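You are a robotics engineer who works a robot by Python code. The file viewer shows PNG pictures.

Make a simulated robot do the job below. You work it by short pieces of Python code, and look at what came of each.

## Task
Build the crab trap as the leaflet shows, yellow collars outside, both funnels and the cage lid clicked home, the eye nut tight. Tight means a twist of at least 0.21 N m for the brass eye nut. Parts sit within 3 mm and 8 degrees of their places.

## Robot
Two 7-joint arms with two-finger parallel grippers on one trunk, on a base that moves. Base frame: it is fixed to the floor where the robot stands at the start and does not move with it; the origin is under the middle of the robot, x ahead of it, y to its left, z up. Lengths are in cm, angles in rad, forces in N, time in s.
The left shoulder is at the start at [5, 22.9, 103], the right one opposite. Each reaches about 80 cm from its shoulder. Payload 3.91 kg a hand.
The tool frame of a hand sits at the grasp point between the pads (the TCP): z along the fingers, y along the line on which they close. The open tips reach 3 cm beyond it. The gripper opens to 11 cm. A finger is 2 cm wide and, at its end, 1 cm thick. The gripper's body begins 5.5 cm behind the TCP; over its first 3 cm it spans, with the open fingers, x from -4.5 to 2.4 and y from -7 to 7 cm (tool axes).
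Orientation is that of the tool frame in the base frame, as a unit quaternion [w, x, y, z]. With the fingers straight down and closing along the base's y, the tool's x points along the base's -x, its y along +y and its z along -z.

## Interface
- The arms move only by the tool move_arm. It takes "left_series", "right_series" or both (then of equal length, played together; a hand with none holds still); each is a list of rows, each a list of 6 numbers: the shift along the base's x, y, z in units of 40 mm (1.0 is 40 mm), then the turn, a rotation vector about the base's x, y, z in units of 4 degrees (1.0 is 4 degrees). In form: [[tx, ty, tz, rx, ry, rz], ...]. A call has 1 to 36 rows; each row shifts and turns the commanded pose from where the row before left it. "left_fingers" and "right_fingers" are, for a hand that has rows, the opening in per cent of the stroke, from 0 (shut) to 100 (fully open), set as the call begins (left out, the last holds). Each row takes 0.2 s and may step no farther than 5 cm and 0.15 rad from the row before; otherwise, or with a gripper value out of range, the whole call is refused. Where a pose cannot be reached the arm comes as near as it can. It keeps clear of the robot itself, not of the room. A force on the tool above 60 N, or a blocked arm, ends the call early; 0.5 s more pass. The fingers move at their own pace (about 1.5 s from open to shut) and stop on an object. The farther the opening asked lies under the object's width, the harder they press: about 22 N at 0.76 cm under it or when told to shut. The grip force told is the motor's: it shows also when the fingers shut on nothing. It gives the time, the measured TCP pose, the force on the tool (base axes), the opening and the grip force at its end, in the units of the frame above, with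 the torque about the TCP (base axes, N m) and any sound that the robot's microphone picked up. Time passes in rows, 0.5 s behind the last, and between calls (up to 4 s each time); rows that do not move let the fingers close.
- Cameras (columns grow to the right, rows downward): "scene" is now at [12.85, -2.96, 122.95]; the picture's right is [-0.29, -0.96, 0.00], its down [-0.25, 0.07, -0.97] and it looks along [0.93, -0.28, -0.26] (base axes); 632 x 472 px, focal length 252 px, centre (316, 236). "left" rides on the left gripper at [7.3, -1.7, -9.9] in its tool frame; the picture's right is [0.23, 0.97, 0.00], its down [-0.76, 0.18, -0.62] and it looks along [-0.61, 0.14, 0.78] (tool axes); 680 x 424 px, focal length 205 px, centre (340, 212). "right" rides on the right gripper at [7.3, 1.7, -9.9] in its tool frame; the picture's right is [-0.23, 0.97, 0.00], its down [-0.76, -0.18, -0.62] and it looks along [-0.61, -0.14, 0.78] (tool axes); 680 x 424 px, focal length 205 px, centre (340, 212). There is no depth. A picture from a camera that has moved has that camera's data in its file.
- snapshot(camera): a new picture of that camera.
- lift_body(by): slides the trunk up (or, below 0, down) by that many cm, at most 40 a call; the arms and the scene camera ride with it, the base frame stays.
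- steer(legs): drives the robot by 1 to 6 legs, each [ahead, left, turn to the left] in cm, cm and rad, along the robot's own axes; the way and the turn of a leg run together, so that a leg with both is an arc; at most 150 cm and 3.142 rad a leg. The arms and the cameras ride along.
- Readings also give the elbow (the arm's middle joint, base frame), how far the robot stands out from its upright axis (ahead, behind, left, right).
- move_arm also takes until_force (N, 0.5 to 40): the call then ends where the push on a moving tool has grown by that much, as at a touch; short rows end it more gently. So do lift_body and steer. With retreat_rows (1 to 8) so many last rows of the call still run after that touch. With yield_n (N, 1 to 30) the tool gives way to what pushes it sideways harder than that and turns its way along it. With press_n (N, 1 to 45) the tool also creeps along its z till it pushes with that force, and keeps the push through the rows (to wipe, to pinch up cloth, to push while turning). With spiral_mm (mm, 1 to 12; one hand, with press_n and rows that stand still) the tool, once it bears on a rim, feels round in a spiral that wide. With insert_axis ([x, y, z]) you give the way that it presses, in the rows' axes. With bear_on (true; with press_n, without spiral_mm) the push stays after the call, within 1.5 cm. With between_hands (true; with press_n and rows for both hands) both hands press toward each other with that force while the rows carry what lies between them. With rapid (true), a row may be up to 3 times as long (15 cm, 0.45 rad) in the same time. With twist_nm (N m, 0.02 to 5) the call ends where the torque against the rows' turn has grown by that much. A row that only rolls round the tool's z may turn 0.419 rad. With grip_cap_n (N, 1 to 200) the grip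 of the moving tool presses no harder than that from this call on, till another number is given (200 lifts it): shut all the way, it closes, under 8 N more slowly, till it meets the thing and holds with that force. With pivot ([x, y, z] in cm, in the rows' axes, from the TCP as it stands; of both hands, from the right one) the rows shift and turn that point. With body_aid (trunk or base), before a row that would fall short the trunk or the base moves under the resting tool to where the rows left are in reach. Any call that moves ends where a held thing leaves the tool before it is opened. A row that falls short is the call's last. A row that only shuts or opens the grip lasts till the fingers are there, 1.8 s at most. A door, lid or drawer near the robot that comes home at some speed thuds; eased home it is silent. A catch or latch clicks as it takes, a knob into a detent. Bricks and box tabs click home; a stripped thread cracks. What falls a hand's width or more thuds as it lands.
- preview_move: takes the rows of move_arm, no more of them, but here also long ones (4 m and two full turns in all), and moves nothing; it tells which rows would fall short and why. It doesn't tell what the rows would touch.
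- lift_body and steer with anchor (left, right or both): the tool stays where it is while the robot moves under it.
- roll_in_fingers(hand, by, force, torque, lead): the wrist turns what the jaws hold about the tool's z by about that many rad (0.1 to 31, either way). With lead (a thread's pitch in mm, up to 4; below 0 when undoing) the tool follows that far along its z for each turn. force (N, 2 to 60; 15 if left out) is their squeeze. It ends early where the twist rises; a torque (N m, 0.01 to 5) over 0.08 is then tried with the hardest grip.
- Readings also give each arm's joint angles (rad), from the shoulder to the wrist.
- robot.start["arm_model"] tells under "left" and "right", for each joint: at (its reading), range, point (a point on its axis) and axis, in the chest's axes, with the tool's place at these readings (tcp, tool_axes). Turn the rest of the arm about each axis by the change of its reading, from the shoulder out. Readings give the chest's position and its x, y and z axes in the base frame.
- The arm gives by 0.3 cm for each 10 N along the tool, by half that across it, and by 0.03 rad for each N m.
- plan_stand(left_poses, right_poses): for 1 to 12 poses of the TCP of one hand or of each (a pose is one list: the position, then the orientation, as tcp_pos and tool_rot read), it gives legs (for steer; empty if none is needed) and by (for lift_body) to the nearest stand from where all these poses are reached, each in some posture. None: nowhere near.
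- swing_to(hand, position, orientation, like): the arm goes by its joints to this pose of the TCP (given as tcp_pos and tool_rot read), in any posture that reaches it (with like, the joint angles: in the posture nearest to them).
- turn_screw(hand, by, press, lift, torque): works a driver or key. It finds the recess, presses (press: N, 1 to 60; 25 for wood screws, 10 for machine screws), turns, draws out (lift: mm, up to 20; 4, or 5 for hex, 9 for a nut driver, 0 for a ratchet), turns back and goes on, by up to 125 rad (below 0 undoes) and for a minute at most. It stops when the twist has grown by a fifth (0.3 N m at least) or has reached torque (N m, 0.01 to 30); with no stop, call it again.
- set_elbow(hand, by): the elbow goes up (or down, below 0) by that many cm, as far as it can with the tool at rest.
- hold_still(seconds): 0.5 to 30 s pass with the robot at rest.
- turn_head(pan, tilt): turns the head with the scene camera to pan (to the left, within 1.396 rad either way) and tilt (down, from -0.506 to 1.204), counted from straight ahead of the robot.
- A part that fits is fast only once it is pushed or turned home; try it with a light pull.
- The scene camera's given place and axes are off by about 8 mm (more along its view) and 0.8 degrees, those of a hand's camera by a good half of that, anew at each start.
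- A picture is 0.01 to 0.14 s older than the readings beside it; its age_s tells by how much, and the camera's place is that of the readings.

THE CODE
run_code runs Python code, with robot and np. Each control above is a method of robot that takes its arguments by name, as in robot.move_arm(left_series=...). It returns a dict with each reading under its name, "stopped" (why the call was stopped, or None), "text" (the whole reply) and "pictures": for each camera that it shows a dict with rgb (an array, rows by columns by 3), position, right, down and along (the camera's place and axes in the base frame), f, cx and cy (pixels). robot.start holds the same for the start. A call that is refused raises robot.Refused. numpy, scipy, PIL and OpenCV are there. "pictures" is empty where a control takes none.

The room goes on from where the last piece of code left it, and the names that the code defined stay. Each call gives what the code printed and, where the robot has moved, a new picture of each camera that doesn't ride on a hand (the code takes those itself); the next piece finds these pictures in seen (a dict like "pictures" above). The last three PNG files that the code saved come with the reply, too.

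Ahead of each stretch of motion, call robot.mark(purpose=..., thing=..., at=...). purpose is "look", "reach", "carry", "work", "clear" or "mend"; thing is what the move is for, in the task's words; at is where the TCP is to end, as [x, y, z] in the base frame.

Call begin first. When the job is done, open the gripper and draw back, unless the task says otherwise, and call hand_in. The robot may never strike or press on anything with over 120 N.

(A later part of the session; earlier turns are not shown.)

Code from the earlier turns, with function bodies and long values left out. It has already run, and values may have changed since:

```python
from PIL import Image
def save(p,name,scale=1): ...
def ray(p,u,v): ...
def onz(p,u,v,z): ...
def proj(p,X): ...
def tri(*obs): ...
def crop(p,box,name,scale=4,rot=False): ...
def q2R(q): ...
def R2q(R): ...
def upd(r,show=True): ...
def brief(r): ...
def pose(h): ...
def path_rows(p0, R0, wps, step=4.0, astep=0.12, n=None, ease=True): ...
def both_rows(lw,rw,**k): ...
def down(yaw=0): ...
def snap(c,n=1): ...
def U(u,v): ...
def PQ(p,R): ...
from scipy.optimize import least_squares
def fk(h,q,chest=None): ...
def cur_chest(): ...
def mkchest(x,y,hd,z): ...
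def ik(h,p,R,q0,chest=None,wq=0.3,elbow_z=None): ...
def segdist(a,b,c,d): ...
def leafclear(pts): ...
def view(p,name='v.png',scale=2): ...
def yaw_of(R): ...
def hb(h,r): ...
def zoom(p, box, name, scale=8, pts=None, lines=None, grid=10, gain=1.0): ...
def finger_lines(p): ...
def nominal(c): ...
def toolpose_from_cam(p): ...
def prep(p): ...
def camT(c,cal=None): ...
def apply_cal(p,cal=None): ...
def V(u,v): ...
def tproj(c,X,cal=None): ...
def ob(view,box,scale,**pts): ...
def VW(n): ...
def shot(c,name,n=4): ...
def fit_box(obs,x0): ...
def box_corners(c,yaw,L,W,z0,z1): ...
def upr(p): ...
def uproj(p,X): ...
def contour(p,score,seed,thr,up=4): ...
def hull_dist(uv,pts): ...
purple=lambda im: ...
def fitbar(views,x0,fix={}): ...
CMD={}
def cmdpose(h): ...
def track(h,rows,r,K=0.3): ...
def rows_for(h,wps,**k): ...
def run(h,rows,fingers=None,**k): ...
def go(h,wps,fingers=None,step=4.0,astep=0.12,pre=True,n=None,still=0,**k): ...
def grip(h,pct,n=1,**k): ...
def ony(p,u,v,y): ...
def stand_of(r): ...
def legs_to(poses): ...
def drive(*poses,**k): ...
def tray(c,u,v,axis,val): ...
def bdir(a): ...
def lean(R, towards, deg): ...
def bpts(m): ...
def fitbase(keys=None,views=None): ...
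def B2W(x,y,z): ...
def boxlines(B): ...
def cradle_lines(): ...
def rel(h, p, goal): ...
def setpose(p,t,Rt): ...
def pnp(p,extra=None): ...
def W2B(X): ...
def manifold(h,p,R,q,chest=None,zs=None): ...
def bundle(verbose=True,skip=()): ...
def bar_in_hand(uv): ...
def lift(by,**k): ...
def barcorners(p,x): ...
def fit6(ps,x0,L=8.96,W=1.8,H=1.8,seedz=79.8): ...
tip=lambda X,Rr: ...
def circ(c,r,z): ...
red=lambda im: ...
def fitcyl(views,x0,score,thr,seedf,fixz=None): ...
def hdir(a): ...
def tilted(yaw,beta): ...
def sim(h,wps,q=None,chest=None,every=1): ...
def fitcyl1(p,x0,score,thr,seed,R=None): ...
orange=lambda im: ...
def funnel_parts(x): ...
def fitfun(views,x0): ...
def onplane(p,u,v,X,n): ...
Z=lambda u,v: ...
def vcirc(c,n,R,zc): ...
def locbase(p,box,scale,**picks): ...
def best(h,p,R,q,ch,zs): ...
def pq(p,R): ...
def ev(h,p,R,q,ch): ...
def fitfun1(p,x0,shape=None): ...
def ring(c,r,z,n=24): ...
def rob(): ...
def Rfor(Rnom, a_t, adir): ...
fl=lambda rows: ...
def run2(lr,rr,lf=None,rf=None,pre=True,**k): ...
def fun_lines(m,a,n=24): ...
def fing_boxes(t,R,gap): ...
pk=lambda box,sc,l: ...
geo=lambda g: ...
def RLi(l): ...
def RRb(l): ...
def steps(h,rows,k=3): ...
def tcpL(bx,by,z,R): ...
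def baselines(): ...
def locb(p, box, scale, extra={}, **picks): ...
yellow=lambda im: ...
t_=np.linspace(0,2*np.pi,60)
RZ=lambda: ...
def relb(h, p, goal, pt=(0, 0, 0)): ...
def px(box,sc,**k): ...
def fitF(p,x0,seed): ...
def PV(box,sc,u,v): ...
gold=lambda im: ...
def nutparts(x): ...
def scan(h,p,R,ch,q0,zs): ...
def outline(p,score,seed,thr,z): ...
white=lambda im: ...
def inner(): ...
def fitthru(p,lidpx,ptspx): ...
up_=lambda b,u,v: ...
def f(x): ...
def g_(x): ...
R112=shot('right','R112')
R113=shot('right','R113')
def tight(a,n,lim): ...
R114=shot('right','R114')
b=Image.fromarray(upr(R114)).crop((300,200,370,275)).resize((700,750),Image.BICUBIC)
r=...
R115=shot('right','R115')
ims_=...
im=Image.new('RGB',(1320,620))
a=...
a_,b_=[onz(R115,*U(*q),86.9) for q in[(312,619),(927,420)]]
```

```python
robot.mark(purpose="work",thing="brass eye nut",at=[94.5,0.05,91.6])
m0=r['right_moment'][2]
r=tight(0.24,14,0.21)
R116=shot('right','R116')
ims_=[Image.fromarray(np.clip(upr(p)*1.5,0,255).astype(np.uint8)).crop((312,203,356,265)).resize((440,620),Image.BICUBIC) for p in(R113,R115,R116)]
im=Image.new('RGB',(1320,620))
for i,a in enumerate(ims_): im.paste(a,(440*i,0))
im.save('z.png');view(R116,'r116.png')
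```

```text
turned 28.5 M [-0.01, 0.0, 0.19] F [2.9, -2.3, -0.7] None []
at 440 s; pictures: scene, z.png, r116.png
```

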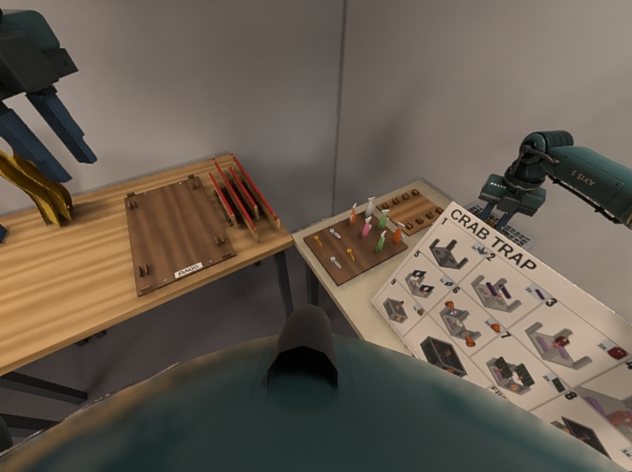

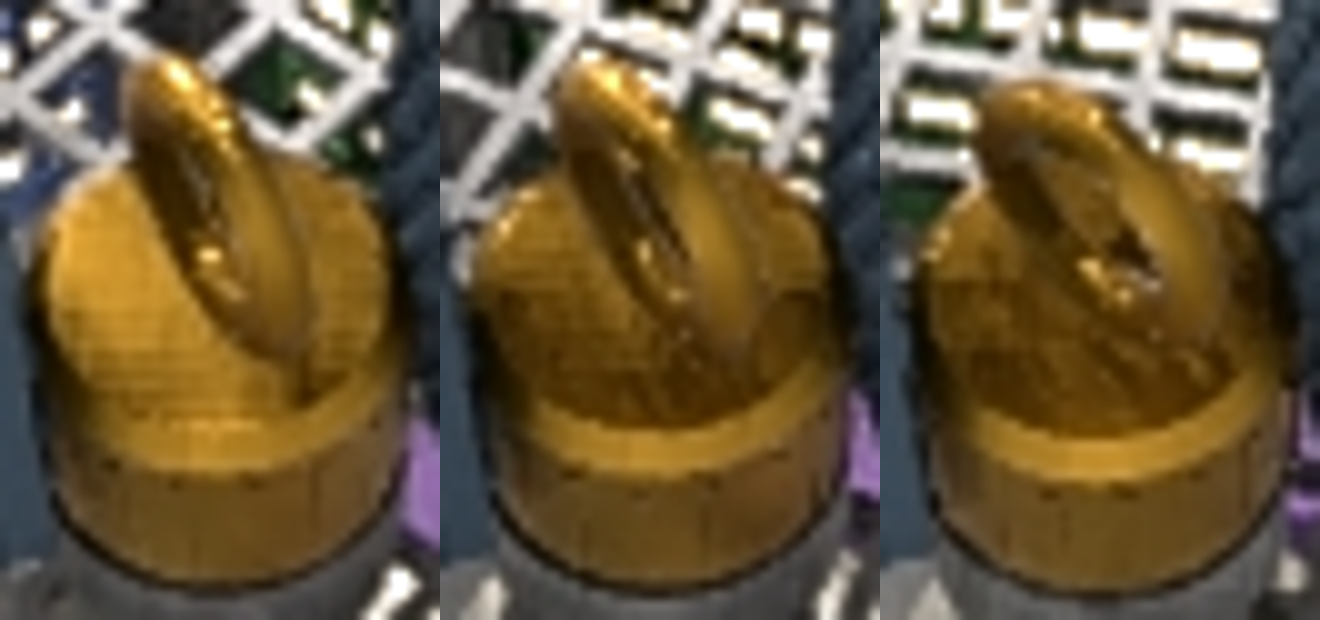

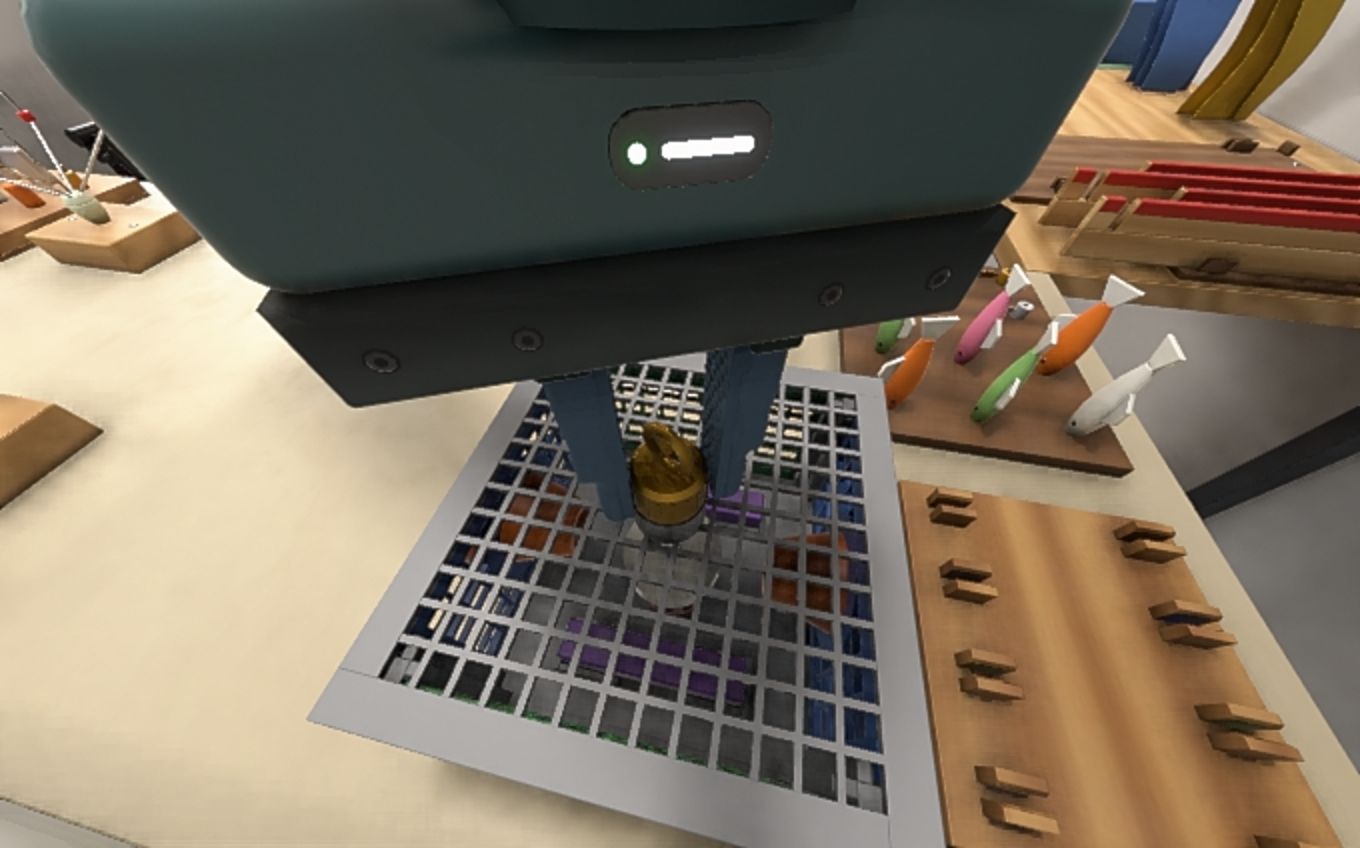

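```python
def torus(c,ang,Rr=0.9,r=0.2):
    d=hdir(ang);n=hdir(ang+90);a=np.linspace(0,2*np.pi,40)
    return np.array([np.array(c)+(d*np.cos(t)+np.array([0,0,1])*np.sin(t))*(Rr+r*np.cos(b))+n*r*np.sin(b) for t in a for b in np.linspace(-1.5,1.5,7)])
bE=((312,203),10)
ep=np.array([up_(bE,u-880,v) for u,v in[(977,135),(990,98),(1040,78),(1100,102),(1170,165),(1218,240),(1226,300),(1195,342),(1000,190),(1040,250)]])
t=R116['tcp']
def f(x): return np.r_[hull_dist(uproj(R116,torus([x[0],x[1],x[2]],x[3])),ep),(x[2]-91.15)/0.15,(x[0]-t[0])/0.1,(x[1]-t[1])/0.1]
best_=min((least_squares(f,[t[0],t[1],91.15,a]) for a in(0,40,60,90)),key=lambda s:s.cost);x=best_.x;print(x,best_.fun.round(1),'tool yaw',yaw_of(R116['R']),t)
d=hdir(x[3]);zoom(R116,(305,200,365,270),'z.png',13,gain=1.5,lines=[[x[:3]+(d*np.cos(a)+np.array([0,0,1])*np.sin(a))*r_ for a in t_] for r_ in(0.9,)])
a_,b_=[onz(R116,*U(*q),86.9) for q in[(307,719),(882,379)]];print((a_+b_)/2,np.degrees(np.arctan2(*(b_-a_)[[1,0]])));EYE=x
```

```text
[94.56  0.14 90.97 52.81] [ 0.2 -0.5 -0.9 -0.7 -0.2  0.2 -0.1 -0.8 -0.4 -0.7 -1.2  0.5  0.2] tool yaw -157.76745241069804 [94.51  0.12 91.52]
[94.51  0.09 86.9 ] 132.05104524206382
at 440 s; pictures: z.png
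```

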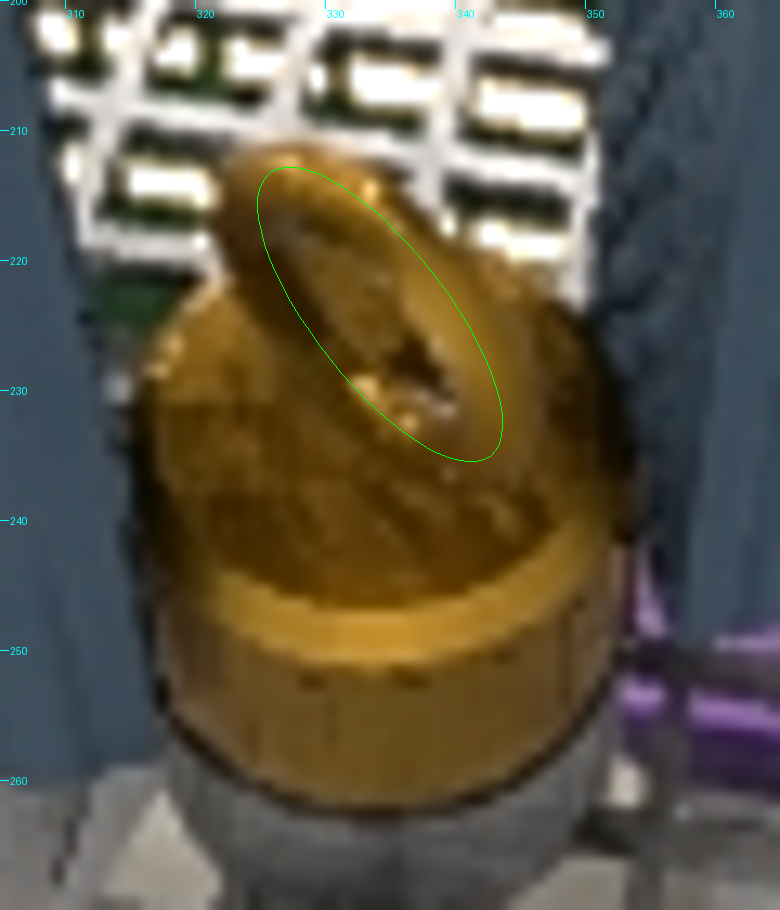

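```python
robot.mark(purpose="reach",thing="brass eye nut",at=[94.5,0.1,93.3])
CMD.clear()
r=run('right',[[0]*6]*2,36)
p0,R0_=cmdpose('right')
Re=down(EYE[3]-180-3)
r=go('right',[(p0+[0,0,1.75],Re)],astep=0.12)
R117=shot('right','R117');t=R117['tcp']
d=R117['R'].apply([1,0,0]);zoom(R117,(295,205,380,290),'z.png',11,gain=1.5,lines=[[np.r_[t[:2],91.05]+(d*np.cos(a)+np.array([0,0,1])*np.sin(a))*0.9 for a in t_],ring(t,1.2,90.1)])
```

```text
t 440.9 stop:None right [94.63  0.2  91.54] yaw -158.3 z-axis [0.005, -0.003, -1.0] F [0.3, -0.3, 0.8] M [-0.01, -0.01, -0.02] gap 3.92 gf 0.1
   q [1.183, 0.834, -1.22, 0.962, -1.819, 1.47, 0.7] elbow [78.5, -24.98, 113.99] chest [27.31, -21.78, 121.81] leaf clear 10.8
   >> right joints allow a turn about the tool's z of: [2.269, -3.665]
   >> stops so far: 2
t 442.4 stop:None right [94.52  0.09 93.2 ] yaw -130.4 z-axis [-0.003, 0.003, -1.0] F [-0.6, 0.0, 0.4] M [-0.01, 0.0, 0.02] gap 3.92 gf 0.1
   q [1.216, 0.852, -1.234, 0.986, -1.796, 1.497, 0.218] elbow [78.75, -25.57, 114.96] chest [27.31, -21.78, 121.81] leaf clear 11.6
   >> right joints allow a turn about the tool's z of: [2.793, -3.142]
   >> stops so far: 2
at 442 s; pictures: scene, z.png
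```

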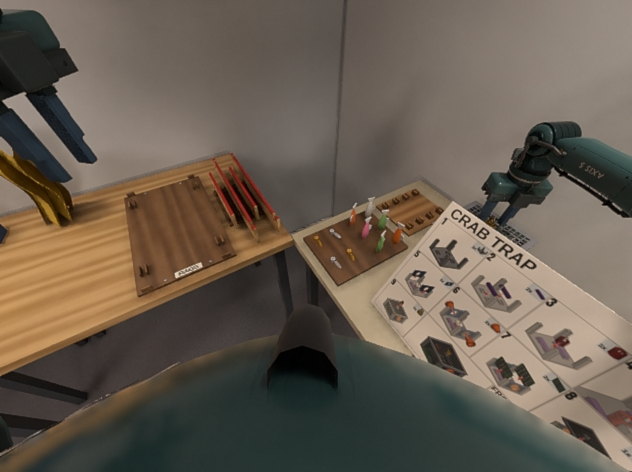

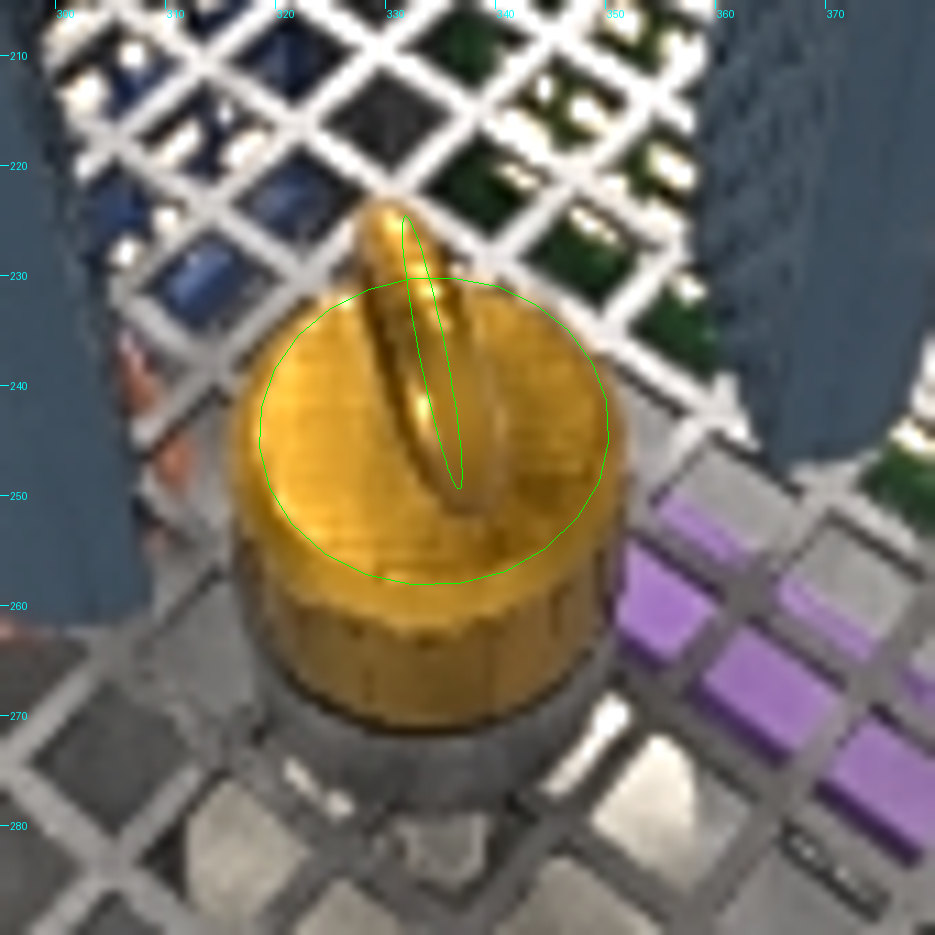

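```python
robot.mark(purpose="work",thing="brass eye nut",at=[94.5,0.1,93.3])
r=run('right',[[0,0,0.12/4,0,0,0]]+[[0]*6]*5,0)
y1=yaw_of(pose('right')[1])
R118=shot('right','R118');zoom(R118,(295,205,380,290),'z.png',11,gain=1.5)
```

```text
t 443.7 stop:None right [94.46  0.06 93.32] yaw -129.8 z-axis [-0.002, 0.004, -1.0] F [1.4, -1.4, 0.9] M [-0.01, -0.04, 0.33] gap 0.52 gf 22.1
   q [1.218, 0.853, -1.234, 0.99, -1.796, 1.499, 0.209] elbow [78.65, -25.69, 115.02] chest [27.32, -21.79, 121.81] leaf clear 11.7
   >> right joints allow a turn about the tool's z of: [2.793, -3.142]
   >> stops so far: 2
at 444 s; pictures: scene, z.png
```

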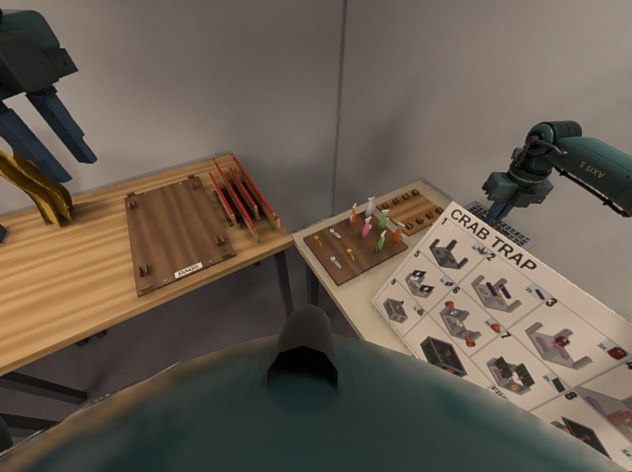

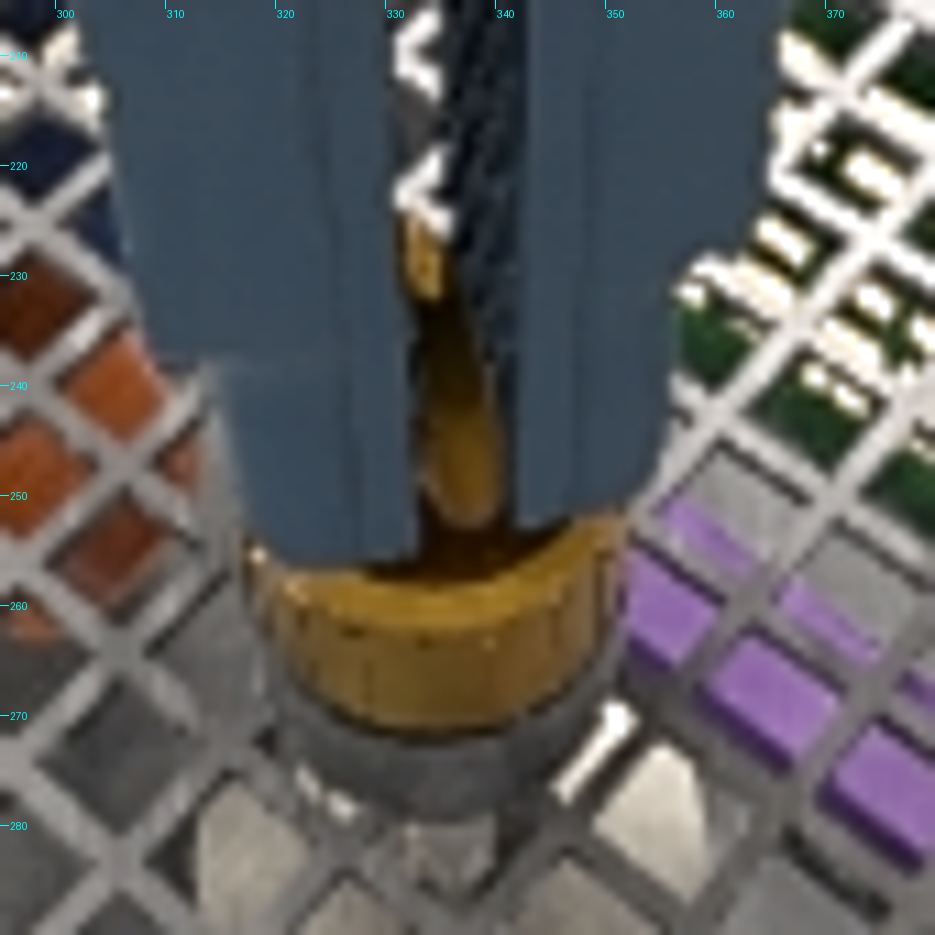

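```python
import inspect
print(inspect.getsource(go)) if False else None
p0=np.array(pose('right')[0]); print(p0)
robot.mark(purpose="clear",thing="brass eye nut",at=[88,-12,110])
r=run('right',[[0]*6]*2,40)
print(r['text'] if isinstance(r,dict) else r)
```

```text
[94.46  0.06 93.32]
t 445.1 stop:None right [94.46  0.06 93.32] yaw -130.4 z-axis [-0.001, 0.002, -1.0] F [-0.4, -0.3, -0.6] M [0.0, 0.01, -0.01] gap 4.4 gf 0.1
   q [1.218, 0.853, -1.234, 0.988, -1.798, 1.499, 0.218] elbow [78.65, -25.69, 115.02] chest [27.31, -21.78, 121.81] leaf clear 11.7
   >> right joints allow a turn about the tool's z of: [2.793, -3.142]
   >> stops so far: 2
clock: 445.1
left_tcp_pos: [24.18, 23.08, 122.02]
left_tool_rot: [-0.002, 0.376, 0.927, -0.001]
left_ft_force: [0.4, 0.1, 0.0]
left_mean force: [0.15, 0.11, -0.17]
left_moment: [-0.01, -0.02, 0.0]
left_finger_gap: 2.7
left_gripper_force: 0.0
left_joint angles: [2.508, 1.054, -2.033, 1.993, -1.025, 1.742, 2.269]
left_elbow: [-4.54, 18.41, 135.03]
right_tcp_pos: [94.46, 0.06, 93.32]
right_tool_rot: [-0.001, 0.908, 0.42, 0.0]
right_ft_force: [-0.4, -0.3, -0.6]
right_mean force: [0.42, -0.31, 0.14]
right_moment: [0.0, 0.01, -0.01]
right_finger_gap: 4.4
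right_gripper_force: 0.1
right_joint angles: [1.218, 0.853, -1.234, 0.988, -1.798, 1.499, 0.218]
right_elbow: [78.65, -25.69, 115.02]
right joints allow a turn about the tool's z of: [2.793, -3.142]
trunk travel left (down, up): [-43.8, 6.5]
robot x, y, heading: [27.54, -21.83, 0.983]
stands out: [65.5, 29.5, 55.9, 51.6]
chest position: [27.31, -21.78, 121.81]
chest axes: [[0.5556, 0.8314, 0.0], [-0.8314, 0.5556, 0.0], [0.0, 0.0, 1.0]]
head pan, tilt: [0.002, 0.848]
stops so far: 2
at 445 s; pictures: scene
```

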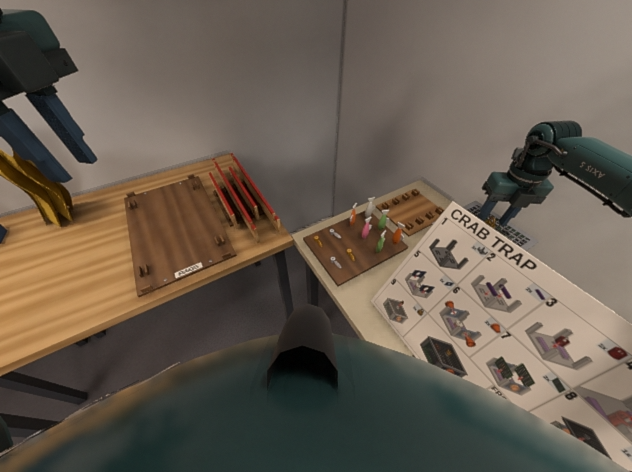

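```python
r=go('right',[(p0+[0,0,7],None),(np.array([88,-10,110.]),None)],fingers=100)
pr=shot('right','fin_r')
ps=robot.snapshot(camera='scene')
```

```text
t 447.2 stop:None right [ 88.01  -9.94 109.99] yaw -130.3 z-axis [-0.003, 0.003, -1.0] F [0.2, -0.7, 0.0] M [0.01, -0.03, 0.01] gap 11.01 gf 0.2
   q [1.374, 1.267, -1.096, 1.634, -1.607, 1.857, 0.461] elbow [79.1, -37.29, 120.42] chest [27.32, -21.77, 121.81] leaf clear 17.0
   >> right joints allow a turn about the tool's z of: [2.443, -3.316]
   >> stops so far: 2
at 447 s; pictures: scene
```

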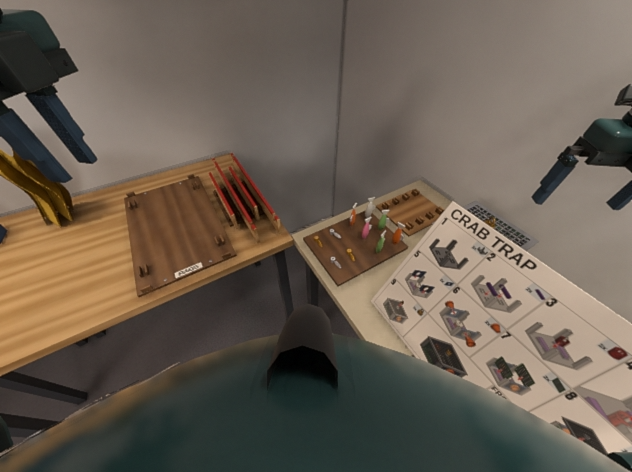

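```python
from PIL import Image
s=robot.snapshot(camera='right')
pic=s['pictures']['right'] if 'pictures' in s else s
Image.fromarray(np.asarray(pic['rgb']).astype('uint8')).resize((1360,848),Image.LANCZOS).save('final_right.png')
s2=robot.snapshot(camera='scene')
pic2=s2['pictures']['scene'] if 'pictures' in s2 else s2
Image.fromarray(np.asarray(pic2['rgb']).astype('uint8')).resize((1264,944),Image.LANCZOS).save('final_scene.png')
print(pic['position'],pic['along'])
```

```text
[ 94.04  -5.49 119.89] [-0.5  -0.37 -0.78]
at 447 s; pictures: final_right.png, final_scene.png
```

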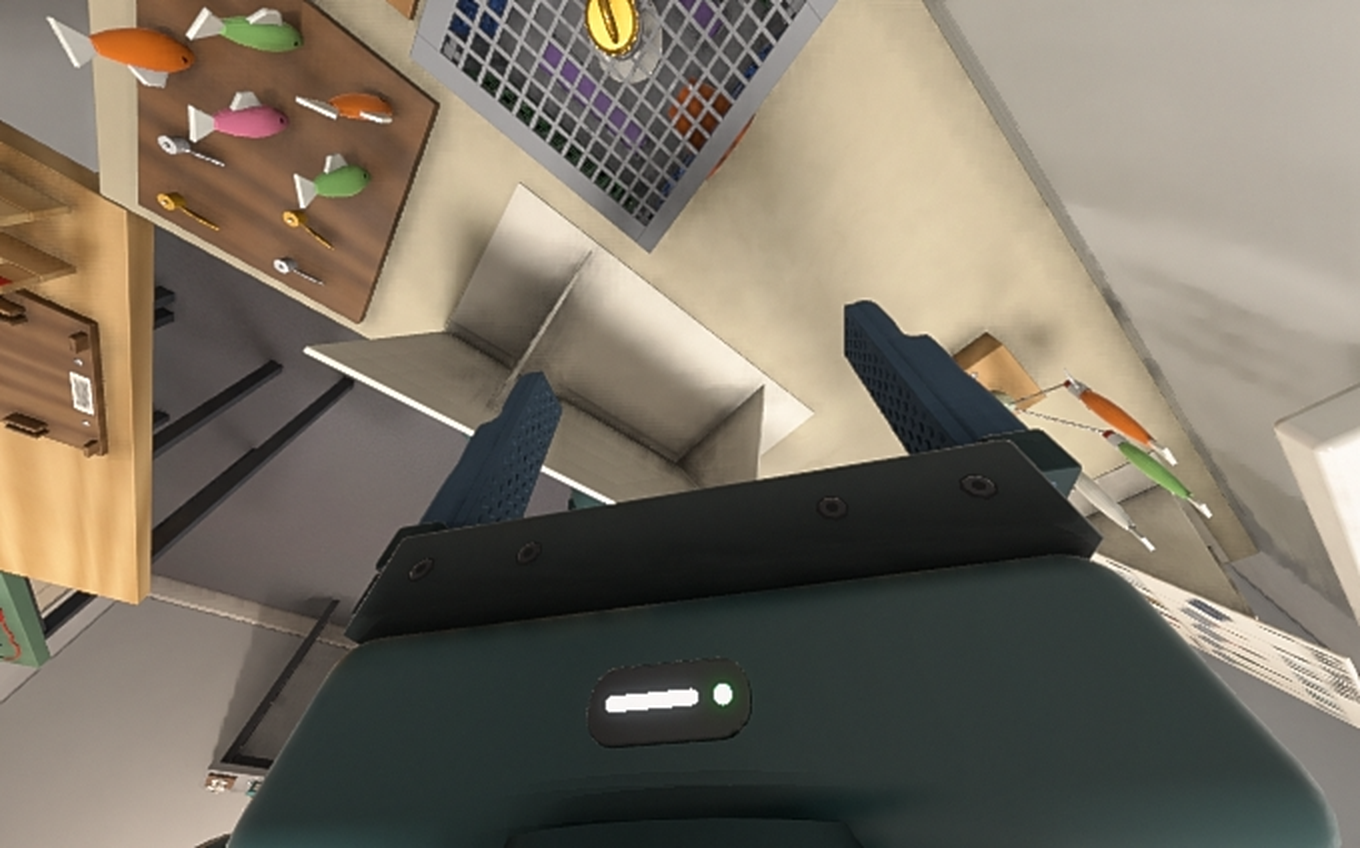

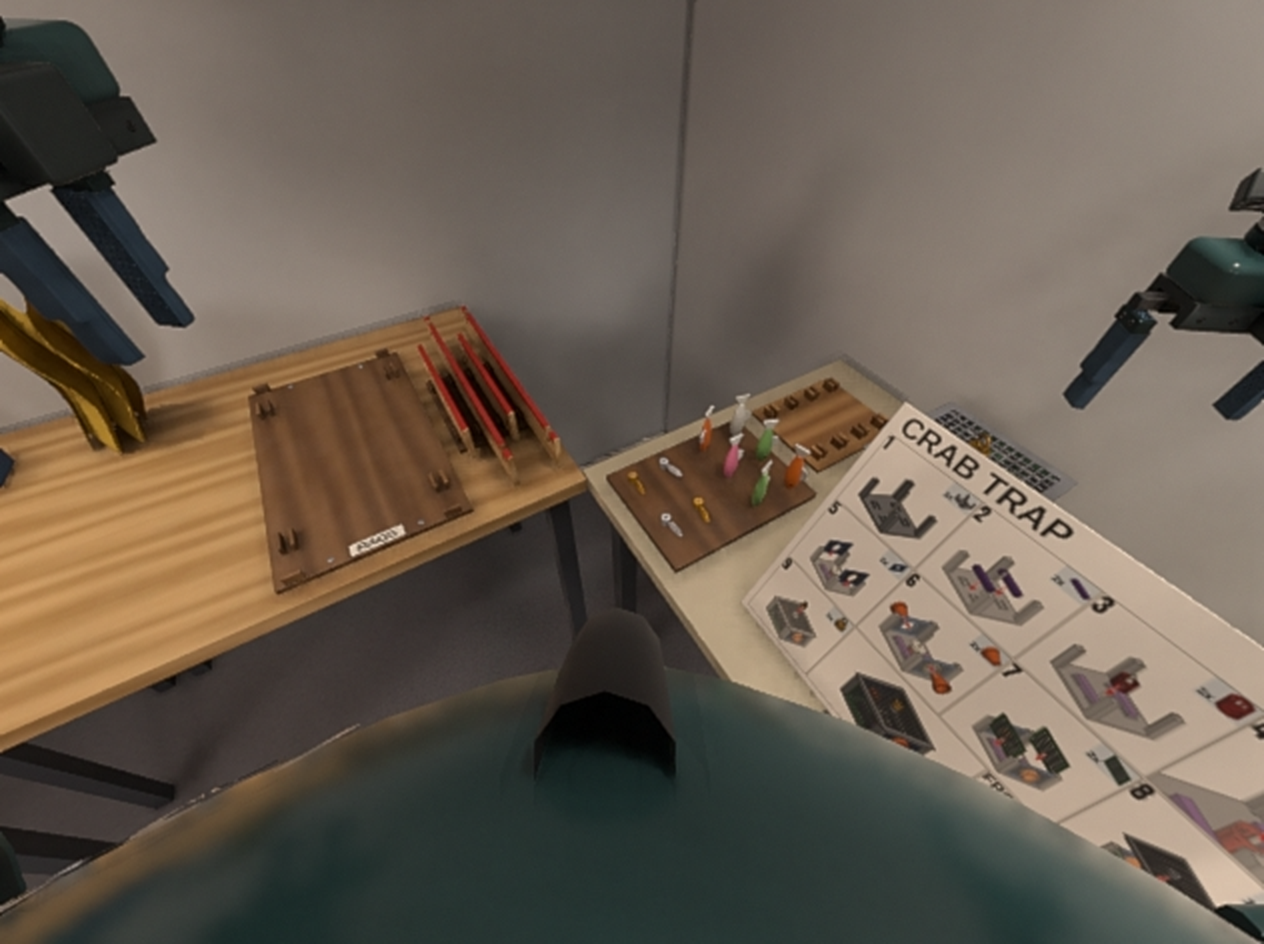

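Request:
hand_in()

```text
Handed in.
```

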